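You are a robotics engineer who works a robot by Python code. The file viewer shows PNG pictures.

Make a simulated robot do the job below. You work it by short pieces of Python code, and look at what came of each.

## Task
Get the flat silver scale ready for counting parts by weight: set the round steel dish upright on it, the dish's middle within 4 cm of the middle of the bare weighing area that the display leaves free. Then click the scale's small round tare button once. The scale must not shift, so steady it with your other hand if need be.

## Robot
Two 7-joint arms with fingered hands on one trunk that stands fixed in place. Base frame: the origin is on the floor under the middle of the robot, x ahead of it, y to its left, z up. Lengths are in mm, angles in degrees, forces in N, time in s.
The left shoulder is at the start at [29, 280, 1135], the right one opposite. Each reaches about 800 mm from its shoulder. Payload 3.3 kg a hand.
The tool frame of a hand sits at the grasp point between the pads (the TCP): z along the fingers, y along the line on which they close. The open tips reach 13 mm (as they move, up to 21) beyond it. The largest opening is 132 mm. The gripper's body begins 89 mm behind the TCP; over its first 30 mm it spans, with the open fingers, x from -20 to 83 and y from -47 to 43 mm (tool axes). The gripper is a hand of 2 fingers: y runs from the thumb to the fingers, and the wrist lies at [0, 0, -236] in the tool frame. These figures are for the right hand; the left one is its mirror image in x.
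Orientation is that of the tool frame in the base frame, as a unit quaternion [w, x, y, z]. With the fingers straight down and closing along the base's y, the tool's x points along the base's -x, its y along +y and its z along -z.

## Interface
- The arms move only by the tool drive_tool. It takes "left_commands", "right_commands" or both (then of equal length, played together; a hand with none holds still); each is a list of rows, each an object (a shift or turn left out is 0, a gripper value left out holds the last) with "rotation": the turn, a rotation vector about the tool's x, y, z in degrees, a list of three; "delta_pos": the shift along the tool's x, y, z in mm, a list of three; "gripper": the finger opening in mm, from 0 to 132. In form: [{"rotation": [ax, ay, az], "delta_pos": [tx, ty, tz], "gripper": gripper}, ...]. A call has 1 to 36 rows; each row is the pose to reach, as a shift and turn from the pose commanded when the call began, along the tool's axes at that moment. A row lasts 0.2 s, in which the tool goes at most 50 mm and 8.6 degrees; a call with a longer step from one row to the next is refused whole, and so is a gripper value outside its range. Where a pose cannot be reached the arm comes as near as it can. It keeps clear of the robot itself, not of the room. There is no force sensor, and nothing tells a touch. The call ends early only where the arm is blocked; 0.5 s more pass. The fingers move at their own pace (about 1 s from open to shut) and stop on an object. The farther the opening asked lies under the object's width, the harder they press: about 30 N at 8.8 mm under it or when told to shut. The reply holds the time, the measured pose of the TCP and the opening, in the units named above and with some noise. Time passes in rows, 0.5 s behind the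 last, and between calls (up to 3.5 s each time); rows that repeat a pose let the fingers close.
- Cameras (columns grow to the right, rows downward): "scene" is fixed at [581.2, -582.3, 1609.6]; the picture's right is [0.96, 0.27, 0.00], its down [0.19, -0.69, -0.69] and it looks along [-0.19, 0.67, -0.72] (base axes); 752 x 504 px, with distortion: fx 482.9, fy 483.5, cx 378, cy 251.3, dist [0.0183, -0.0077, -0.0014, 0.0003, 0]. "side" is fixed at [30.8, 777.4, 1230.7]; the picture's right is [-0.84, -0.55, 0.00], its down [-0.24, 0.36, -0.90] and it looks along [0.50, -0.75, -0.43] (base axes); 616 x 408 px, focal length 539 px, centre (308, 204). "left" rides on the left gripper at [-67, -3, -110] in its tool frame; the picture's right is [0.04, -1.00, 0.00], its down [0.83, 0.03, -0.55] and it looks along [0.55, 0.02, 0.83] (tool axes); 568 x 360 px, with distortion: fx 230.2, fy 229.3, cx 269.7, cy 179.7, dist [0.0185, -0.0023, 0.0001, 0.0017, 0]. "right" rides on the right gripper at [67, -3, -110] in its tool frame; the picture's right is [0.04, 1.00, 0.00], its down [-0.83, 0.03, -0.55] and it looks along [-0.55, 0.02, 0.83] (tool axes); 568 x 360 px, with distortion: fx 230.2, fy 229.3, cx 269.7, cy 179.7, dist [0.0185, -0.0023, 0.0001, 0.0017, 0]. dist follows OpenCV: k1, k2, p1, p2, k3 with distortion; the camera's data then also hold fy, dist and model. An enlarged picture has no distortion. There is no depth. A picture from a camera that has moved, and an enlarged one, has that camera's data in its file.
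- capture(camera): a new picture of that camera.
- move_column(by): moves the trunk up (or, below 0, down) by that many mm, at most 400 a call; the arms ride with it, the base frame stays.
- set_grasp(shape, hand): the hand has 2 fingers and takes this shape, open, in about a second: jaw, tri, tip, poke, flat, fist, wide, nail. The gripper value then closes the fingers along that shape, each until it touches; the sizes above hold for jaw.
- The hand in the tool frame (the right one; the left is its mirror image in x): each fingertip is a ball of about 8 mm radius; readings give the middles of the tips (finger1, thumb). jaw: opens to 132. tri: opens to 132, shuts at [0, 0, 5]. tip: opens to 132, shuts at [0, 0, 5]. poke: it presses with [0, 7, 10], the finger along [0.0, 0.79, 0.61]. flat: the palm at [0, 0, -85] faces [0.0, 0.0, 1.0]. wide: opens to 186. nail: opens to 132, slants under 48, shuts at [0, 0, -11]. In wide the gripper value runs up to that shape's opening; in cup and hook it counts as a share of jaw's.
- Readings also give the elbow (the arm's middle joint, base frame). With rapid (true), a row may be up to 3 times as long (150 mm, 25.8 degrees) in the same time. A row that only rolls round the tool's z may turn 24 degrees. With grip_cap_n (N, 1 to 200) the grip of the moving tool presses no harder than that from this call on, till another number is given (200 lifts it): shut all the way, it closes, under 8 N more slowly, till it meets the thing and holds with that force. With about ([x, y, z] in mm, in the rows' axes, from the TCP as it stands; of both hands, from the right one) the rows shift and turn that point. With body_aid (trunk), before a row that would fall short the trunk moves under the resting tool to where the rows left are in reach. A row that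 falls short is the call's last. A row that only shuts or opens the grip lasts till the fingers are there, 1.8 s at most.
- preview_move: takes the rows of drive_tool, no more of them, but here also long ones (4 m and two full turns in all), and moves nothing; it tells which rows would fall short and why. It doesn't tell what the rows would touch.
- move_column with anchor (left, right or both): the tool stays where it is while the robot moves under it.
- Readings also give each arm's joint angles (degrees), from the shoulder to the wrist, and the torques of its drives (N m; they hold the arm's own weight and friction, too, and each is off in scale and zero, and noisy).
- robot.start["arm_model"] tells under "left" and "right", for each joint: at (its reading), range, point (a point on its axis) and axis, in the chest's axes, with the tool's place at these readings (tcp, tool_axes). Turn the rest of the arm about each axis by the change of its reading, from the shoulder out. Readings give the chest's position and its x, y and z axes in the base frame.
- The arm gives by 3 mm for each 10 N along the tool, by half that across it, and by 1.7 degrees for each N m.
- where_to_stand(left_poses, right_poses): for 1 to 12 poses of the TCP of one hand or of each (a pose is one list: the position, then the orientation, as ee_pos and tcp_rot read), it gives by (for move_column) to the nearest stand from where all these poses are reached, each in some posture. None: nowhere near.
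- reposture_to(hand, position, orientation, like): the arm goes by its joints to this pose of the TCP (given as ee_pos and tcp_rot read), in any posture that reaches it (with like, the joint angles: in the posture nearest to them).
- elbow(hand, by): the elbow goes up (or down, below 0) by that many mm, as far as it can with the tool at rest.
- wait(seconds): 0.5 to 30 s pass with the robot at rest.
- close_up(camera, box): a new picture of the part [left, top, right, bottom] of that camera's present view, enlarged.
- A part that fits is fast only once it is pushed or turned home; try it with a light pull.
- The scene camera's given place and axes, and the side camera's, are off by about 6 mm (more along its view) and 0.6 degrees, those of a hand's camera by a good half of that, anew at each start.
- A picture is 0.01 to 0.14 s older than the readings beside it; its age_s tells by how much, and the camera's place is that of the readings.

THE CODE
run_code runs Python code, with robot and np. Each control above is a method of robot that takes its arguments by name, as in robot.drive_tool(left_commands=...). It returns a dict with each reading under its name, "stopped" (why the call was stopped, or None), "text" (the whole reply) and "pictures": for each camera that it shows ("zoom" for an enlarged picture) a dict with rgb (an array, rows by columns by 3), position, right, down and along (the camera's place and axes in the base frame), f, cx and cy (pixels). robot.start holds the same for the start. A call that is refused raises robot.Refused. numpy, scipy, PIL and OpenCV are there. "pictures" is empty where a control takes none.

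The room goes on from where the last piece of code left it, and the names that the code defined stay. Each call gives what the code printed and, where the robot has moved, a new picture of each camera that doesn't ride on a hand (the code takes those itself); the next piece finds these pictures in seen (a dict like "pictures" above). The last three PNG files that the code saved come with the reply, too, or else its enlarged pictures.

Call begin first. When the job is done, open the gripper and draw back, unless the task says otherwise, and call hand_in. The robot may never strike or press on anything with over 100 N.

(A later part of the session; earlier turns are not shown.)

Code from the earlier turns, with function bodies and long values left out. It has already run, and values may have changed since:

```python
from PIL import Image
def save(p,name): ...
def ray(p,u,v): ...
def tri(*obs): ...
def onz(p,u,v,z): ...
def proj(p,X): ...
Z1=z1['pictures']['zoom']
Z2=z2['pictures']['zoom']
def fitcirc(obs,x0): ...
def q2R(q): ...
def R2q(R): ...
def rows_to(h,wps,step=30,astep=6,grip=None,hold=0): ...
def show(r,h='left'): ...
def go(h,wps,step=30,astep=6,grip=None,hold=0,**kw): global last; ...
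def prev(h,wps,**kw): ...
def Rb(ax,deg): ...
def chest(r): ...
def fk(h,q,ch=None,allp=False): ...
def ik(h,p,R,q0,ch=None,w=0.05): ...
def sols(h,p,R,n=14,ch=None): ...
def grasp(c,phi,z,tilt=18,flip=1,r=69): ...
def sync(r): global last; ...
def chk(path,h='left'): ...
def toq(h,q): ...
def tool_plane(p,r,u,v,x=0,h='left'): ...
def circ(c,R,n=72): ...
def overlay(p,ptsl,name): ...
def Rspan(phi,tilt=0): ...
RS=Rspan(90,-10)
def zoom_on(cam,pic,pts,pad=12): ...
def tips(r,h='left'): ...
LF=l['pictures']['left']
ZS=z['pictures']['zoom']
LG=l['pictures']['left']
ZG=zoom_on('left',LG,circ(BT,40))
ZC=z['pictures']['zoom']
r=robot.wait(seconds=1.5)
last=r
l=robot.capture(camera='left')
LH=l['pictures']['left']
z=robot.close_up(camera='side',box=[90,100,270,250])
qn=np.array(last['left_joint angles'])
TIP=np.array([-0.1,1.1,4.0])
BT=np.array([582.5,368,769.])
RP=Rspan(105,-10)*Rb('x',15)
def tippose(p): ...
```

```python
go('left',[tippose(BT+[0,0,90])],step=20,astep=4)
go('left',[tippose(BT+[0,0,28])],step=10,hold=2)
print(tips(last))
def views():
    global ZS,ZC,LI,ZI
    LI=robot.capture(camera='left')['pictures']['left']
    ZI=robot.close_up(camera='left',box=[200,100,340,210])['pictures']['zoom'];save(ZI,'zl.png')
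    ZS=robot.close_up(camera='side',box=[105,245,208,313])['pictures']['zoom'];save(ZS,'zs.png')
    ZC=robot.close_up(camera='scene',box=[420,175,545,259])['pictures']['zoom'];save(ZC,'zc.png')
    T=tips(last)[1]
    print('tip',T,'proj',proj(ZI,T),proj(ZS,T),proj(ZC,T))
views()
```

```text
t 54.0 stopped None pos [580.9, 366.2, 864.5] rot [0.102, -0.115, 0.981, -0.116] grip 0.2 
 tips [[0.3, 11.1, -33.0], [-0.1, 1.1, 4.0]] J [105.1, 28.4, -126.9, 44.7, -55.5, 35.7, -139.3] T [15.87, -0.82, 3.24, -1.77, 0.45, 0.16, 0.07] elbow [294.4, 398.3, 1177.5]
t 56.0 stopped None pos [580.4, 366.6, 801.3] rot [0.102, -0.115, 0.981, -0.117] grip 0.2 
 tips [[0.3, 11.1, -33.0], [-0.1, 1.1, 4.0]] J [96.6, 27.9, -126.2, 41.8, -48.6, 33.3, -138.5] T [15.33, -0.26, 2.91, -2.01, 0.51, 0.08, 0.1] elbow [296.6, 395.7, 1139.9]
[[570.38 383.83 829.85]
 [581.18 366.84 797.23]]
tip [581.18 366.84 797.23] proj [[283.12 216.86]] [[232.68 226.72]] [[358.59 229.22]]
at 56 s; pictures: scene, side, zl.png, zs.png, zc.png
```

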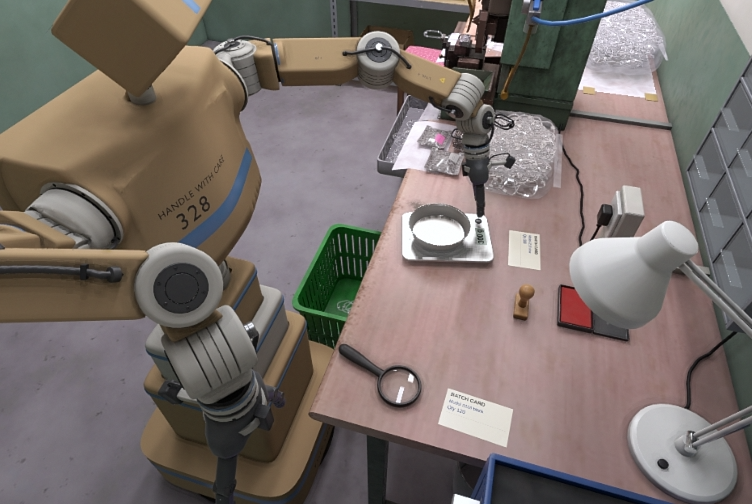

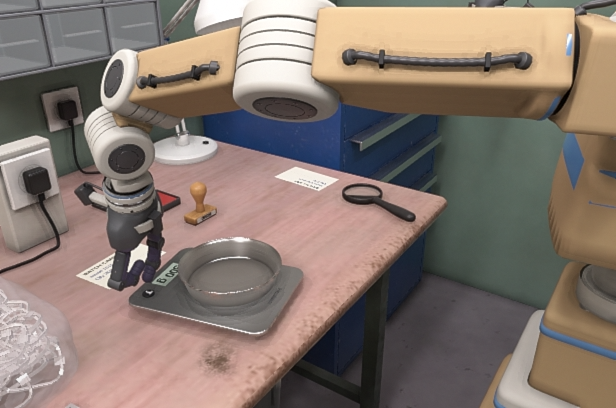

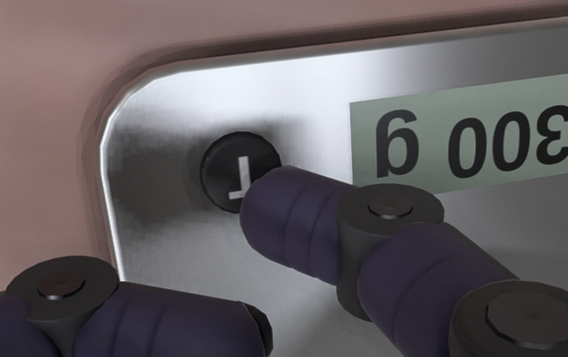

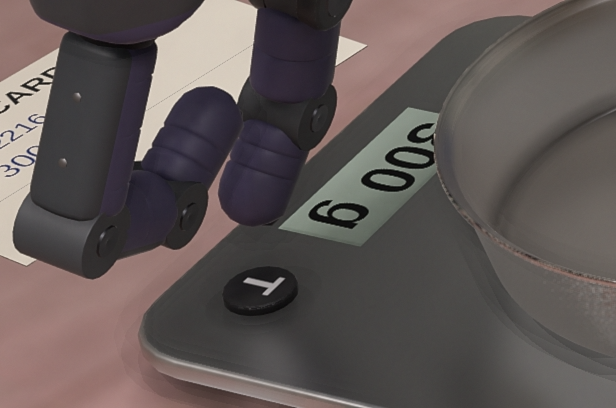

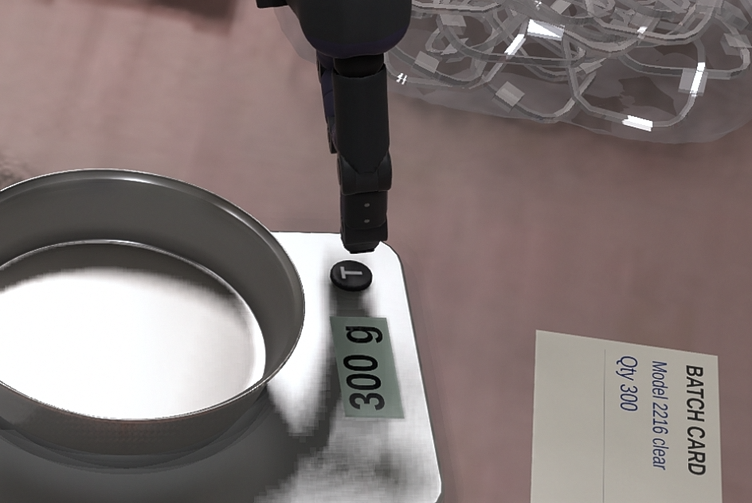

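```python
b,_=tri((ZS,260,286),(ZC,351,273));t,e=tri((ZS,252,192),(ZC,363,224));print(b,t,e,t-b)
print(tri((ZG,286,195),(ZI,241,171)),tri((ZG,286,195),(ZI,241,171),(LF,118,9)))
for zz in (765,767,769,771):print(onz(ZI,241,171,zz))
print('tip in hand cam',onz(ZI,281,207,797.2))
print('button dia',np.linalg.norm(onz(ZI,200,171,768)-onz(ZI,282,168,768)))
```

```text
[581.57 361.57 777.  ] [581.55 360.94 804.35] [1.35 1.35] [-0.03 -0.63 27.35]
(array([581.61, 368.52, 767.72]), array([0.4, 0.4])) (array([581.08, 368.46, 765.84]), array([0.78, 0.43, 0.42]))
[580.52 367.98 765.  ]
[581.03 368.45 767.  ]
[581.54 368.93 769.  ]
[582.05 369.41 771.  ]
tip in hand cam [582.96 367.54 797.2 ]
button dia 17.66427410357008
at 56 s; pictures: none, as the robot has not moved
```

```python
PX=np.array([582.,368.8])
go('left',[tippose([*PX,781])],step=4,hold=2)
views()
```

```text
t 57.9 stopped None pos [581.9, 367.8, 784.8] rot [0.102, -0.115, 0.981, -0.116] grip 0.2 
 tips [[0.3, 11.1, -33.0], [-0.1, 1.1, 4.0]] J [94.2, 26.9, -126.7, 39.4, -46.6, 33.9, -138.4] T [15.21, 0.02, 2.37, -1.83, 0.57, 0.11, 0.12] elbow [299.6, 394.4, 1126.7]
tip [582.68 368.05 780.73] proj [[279.83 218.07]] [[233.52 284.62]] [[356.61 257.17]]
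at 58 s; pictures: scene, side, zl.png, zs.png, zc.png
```

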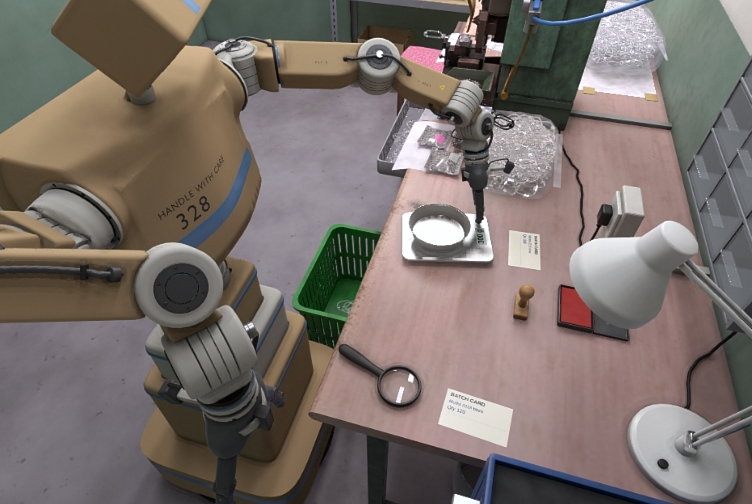

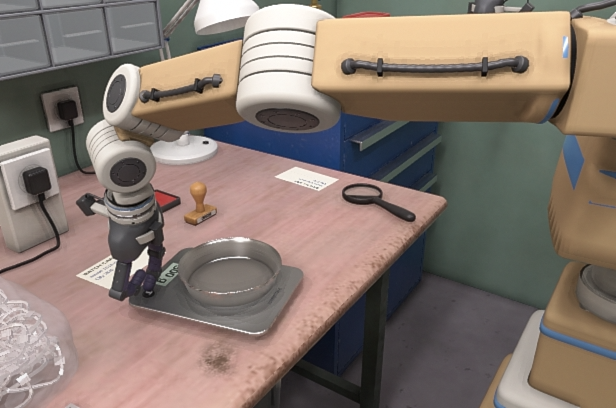

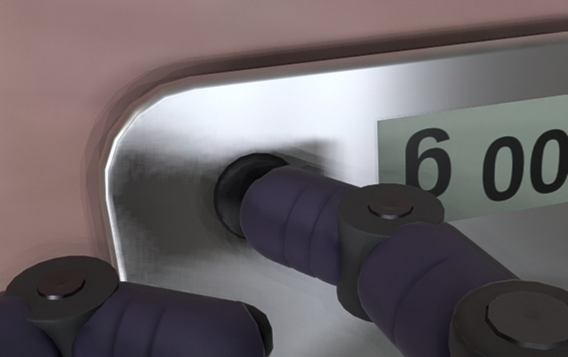

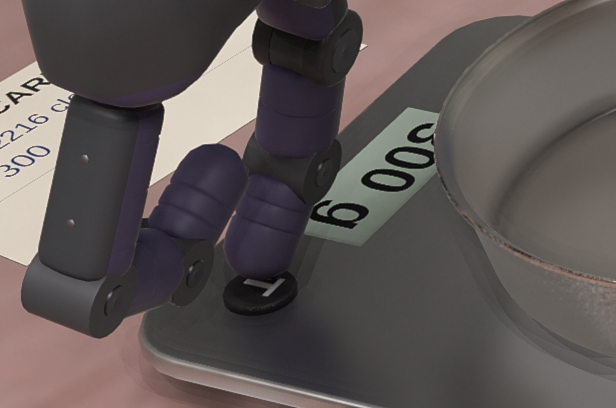

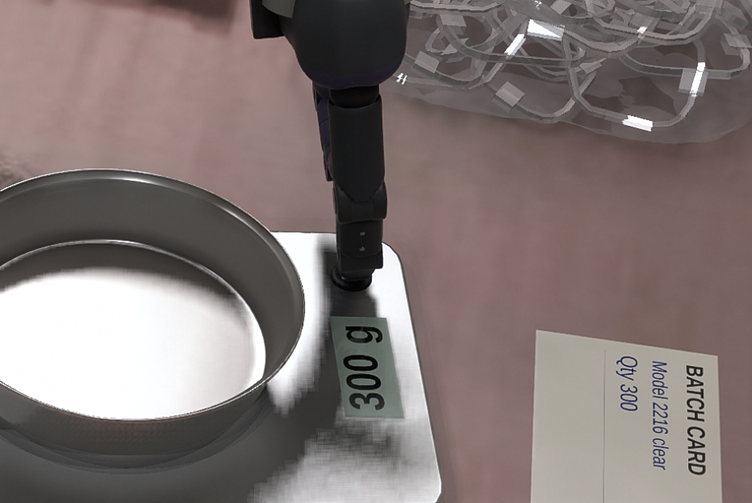

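```python
PX=np.array([581.5,369.8])
def snap():
    return robot.close_up(camera='side',box=[115,255,195,308])['pictures']['zoom']['rgb']
ims=[]
for zz in (779,777,775.5):
    go('left',[tippose([*PX,zz])],step=1,hold=1);print(tips(last)[1]);ims.append(snap())
Image.fromarray(np.vstack(ims).astype(np.uint8)).save('seq.png')
ZC=robot.close_up(camera='scene',box=[420,175,545,259])['pictures']['zoom'];save(ZC,'zc.png')
```

```text
t 58.7 stopped None pos [580.4, 369.6, 782.4] rot [0.103, -0.115, 0.981, -0.116] grip 0.2 
 tips [[0.3, 11.1, -33.0], [-0.1, 1.1, 4.0]] J [93.9, 27.1, -126.7, 39.4, -46.3, 33.8, -138.4] T [14.48, 0.7, 2.52, -1.2, 0.02, 0.06, 0.08] elbow [298.5, 391.9, 1128.7]
[581.19 369.85 778.33]
t 59.5 stopped None pos [580.8, 368.6, 784.7] rot [0.102, -0.115, 0.981, -0.117] grip 0.2 
 tips [[0.3, 11.1, -33.0], [-0.1, 1.1, 4.0]] J [93.9, 27.1, -126.5, 39.6, -46.2, 33.6, -138.3] T [12.4, 0.46, 1.52, -0.58, -0.33, 0.13, 0.04] elbow [299.5, 389.6, 1126.5]
[581.58 368.84 780.63]
t 60.2 stopped None pos [581.1, 368.1, 784.6] rot [0.102, -0.115, 0.981, -0.118] grip 0.2 
 tips [[0.3, 11.1, -33.0], [-0.4, 0.7, 3.8]] J [93.6, 26.6, -127.0, 38.4, -46.0, 34.4, -138.4] T [10.62, 0.36, 0.69, -1.2, 0.01, -0.4, 0.07] elbow [295.7, 388.4, 1124.4]
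[582.2  368.07 780.88]
at 60 s; pictures: scene, side, seq.png, zc.png
```

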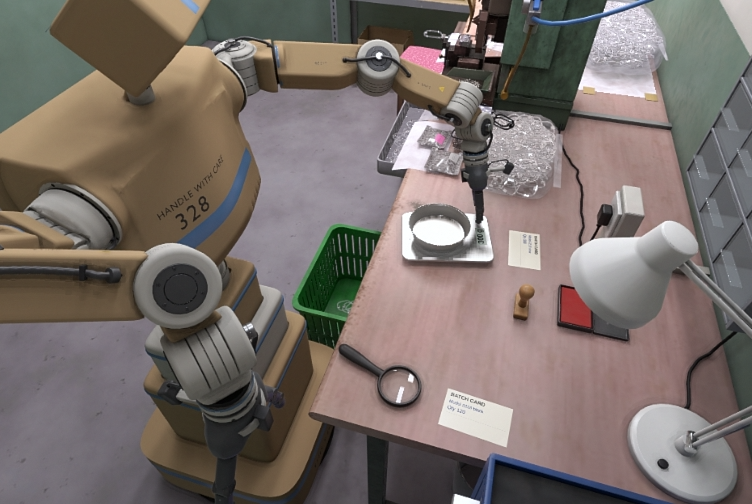

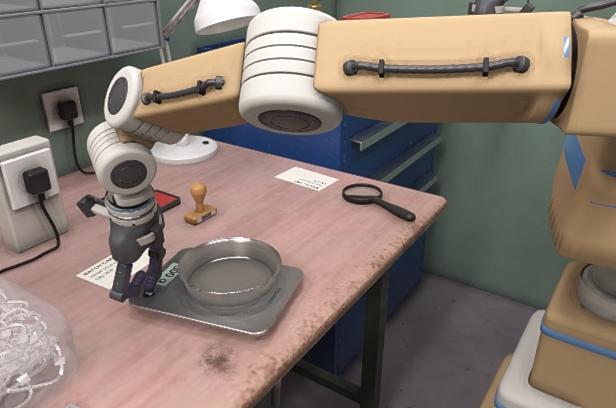

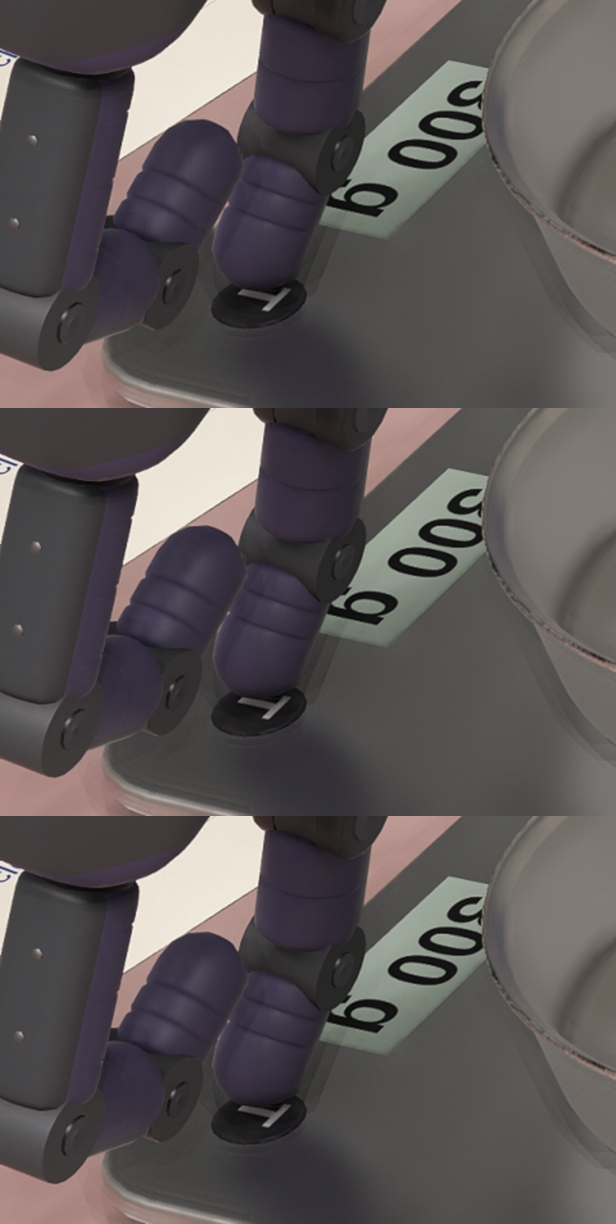

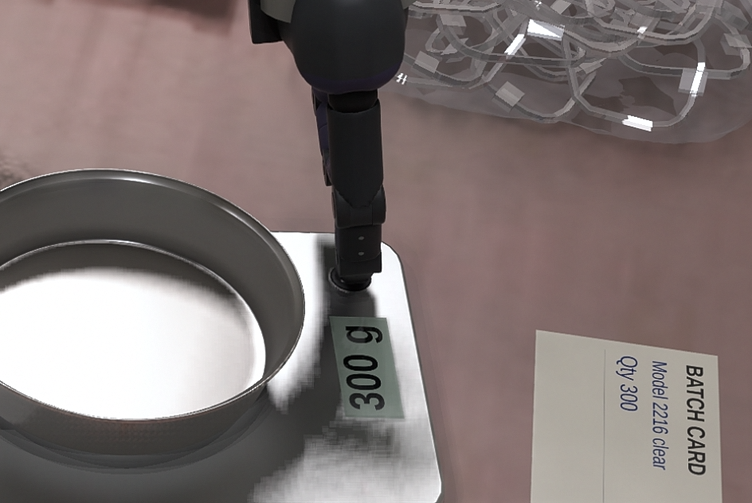

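```python
go('left',[tippose([*PX,800])],step=8)
go('left',[tippose([*PX,850])],step=20)
a=robot.close_up(camera='scene',box=[385,185,515,280])['pictures']['zoom'];save(a,'zc0.png')
robot.wait(seconds=2)
ZS=robot.close_up(camera='side',box=[115,200,325,345])['pictures']['zoom'];save(ZS,'zs.png')
ZC=robot.close_up(camera='scene',box=[385,185,515,280])['pictures']['zoom'];save(ZC,'zc.png')
```

```text
t 61.4 stopped None pos [581.5, 369.3, 803.2] rot [0.101, -0.116, 0.981, -0.116] grip 0.2 
 tips [[0.3, 11.1, -33.0], [0.5, 0.1, 4.8]] J [97.2, 28.2, -126.5, 42.3, -48.7, 33.4, -138.4] T [15.86, -0.03, 2.8, -1.99, 0.44, 0.14, 0.05] elbow [295.6, 396.9, 1143.6]
t 62.6 stopped None pos [581.9, 367.9, 856.3] rot [0.102, -0.116, 0.981, -0.116] grip 0.2 
 tips [[0.3, 11.1, -33.0], [0.5, 0.1, 4.8]] J [104.3, 28.9, -127.3, 45.4, -53.8, 35.2, -138.5] T [15.38, -0.55, 3.25, -1.77, 0.53, 0.13, 0.02] elbow [295.7, 402.5, 1175.6]
at 65 s; pictures: scene, side, zc0.png, zs.png, zc.png
```

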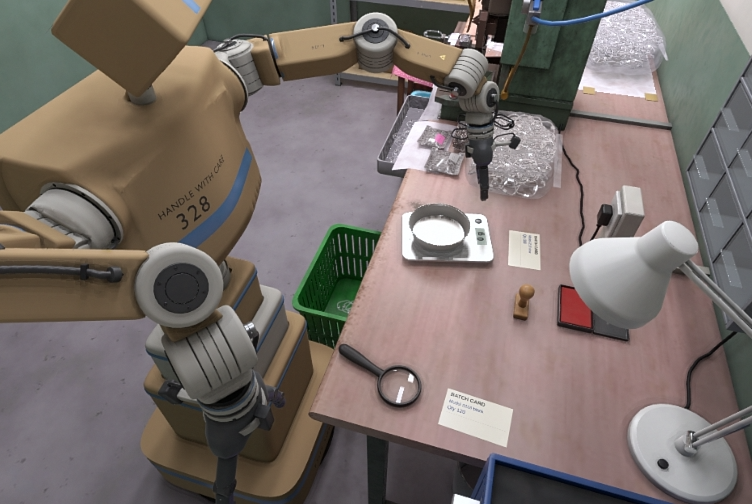

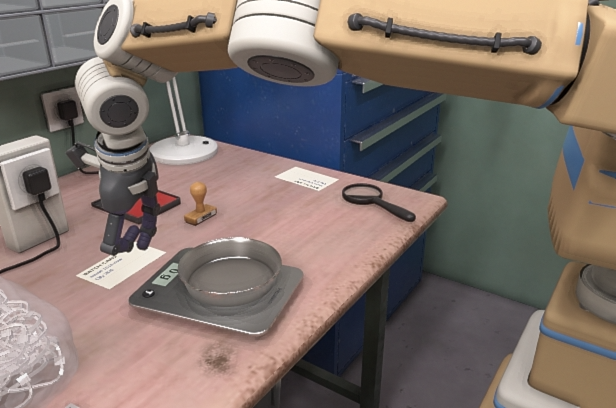

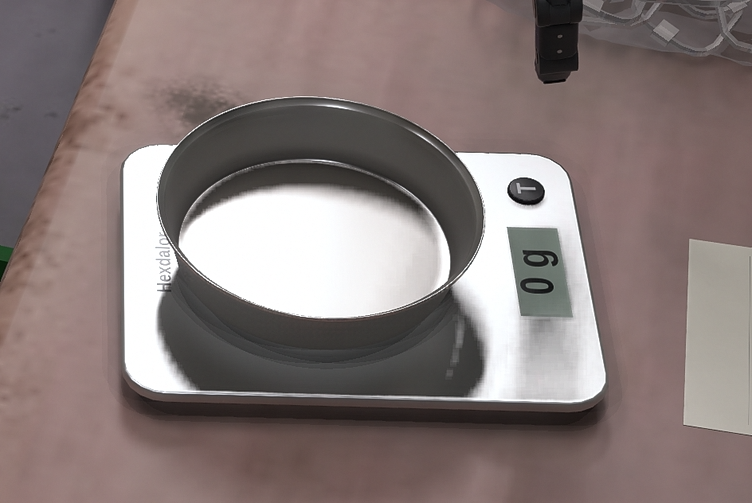

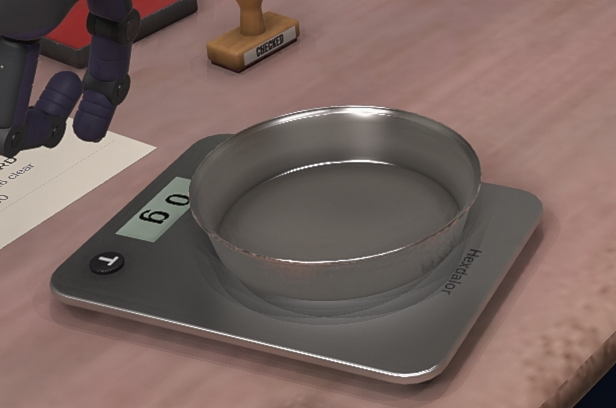

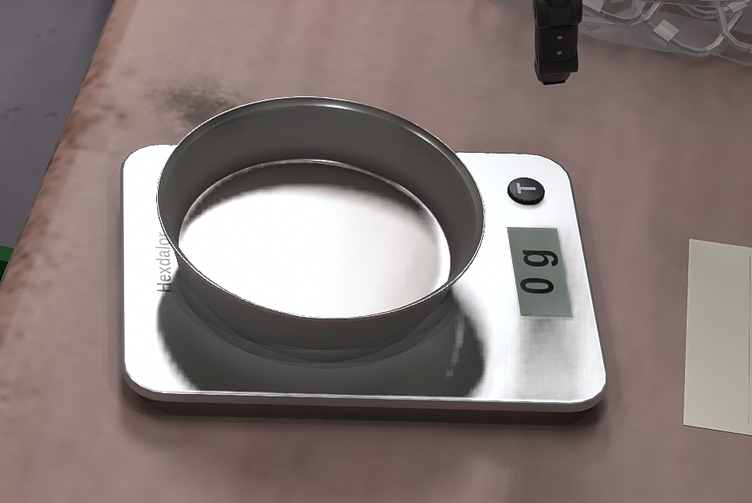

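```python
print('dish',fitcirc([(ZC,[(156,200),(485,214),(308,97),(335,318),(200,122),(430,127),(195,274),(448,282)]),(ZS,[(190,190),(482,177),(345,105),(320,262),(240,126),(440,124),(230,244),(440,229)])],[490,280,817,75]))
go('left',[([520,360,930],RP),([410,380,1010],RP)],step=25)
r=robot.set_grasp(shape='jaw',hand='left');r=robot.wait(seconds=1.5);last=r;show(r)
A=robot.close_up(camera='scene',box=[350,190,530,345])['pictures']['zoom'];B=robot.close_up(camera='side',box=[115,180,400,350])['pictures']['zoom']
Image.fromarray(((A['rgb'].astype(float)+Z1['rgb'])/2).astype(np.uint8)).save('blend1.png')
Image.fromarray(((B['rgb'].astype(float)+Z2['rgb'])/2).astype(np.uint8)).save('blend2.png')
save(A,'final.png')
```

```text
dish (array([492.45, 281.96, 817.33,  74.85]), array([-0.69, -0.24, -2.05, -0.5 ,  0.12,  1.29,  0.65, -1.21, -1.83,
        0.84,  0.15,  1.56,  3.09, -1.35, -0.25,  0.43]))
t 67.1 stopped None pos [409.9, 379.2, 1010.1] rot [0.102, -0.115, 0.981, -0.117] grip 0.2 
 tips [[0.3, 11.1, -33.0], [0.5, 0.1, 4.8]] J [143.8, 59.1, -122.2, 102.9, -78.6, 27.1, -123.0] T [8.46, -6.2, 5.4, -1.48, 0.39, 0.1, 0.04] elbow [151.2, 517.6, 1256.7]
t 69.5 stopped None pos [409.5, 377.8, 1011.2] rot [0.101, -0.116, 0.981, -0.117] grip 131.4 
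 tips [[-0.3, 74.3, 4.9], [0.2, -75.5, 4.1]] J [143.8, 59.0, -122.2, 102.8, -78.7, 27.2, -123.0] T [8.76, -5.85, 5.47, -1.08, 0.47, 0.02, 0.07] elbow [147.3, 513.9, 1257.3]
at 70 s; pictures: scene, side, blend1.png, blend2.png, final.png
```

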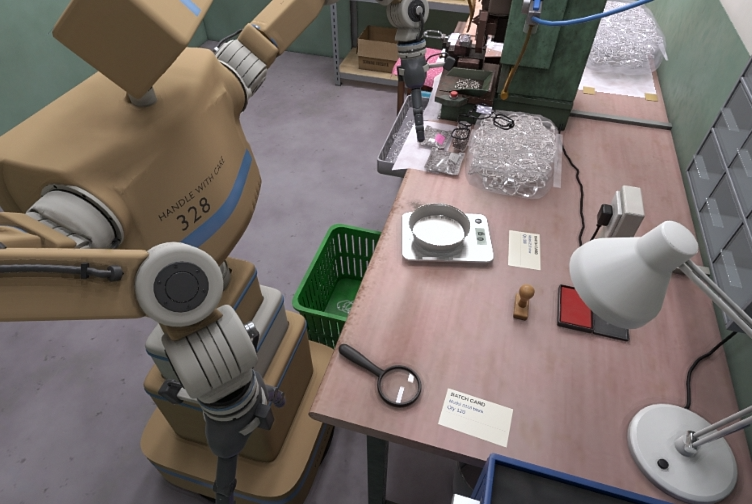

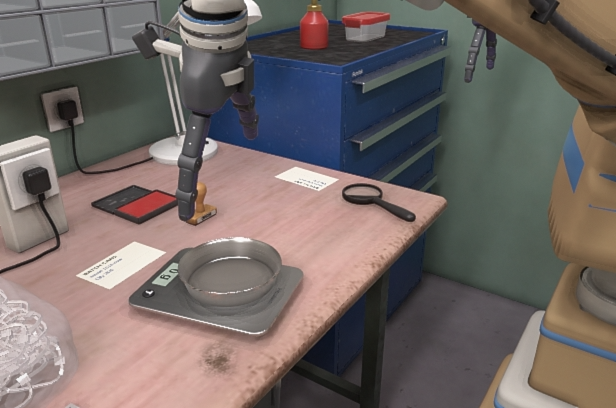

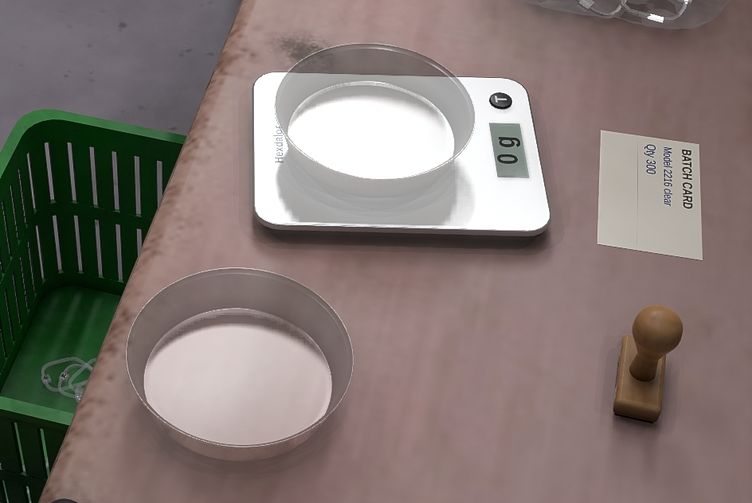

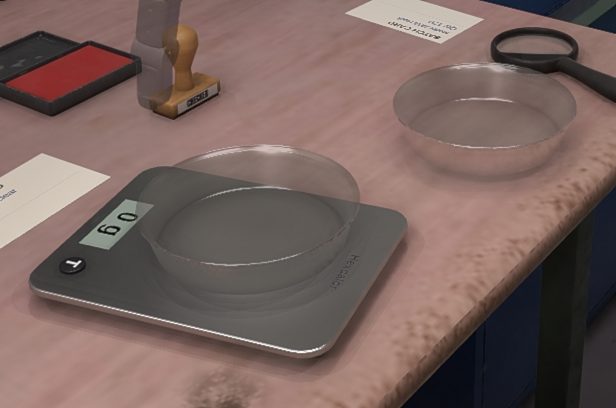

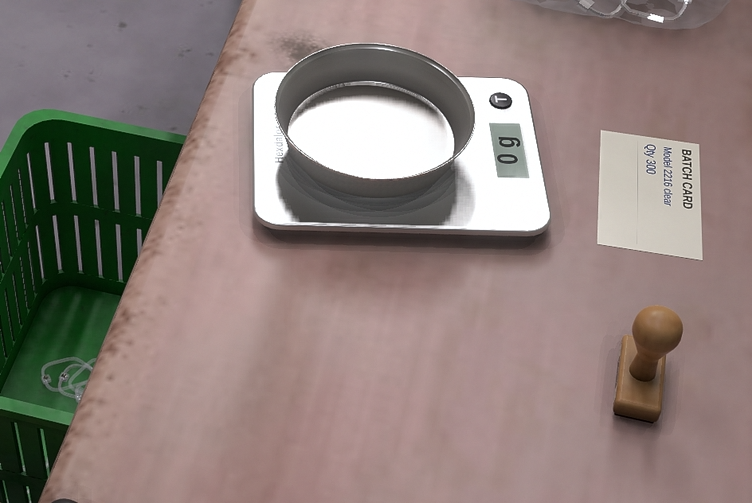

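Request:
hand_in()

```text
Handed in.
```

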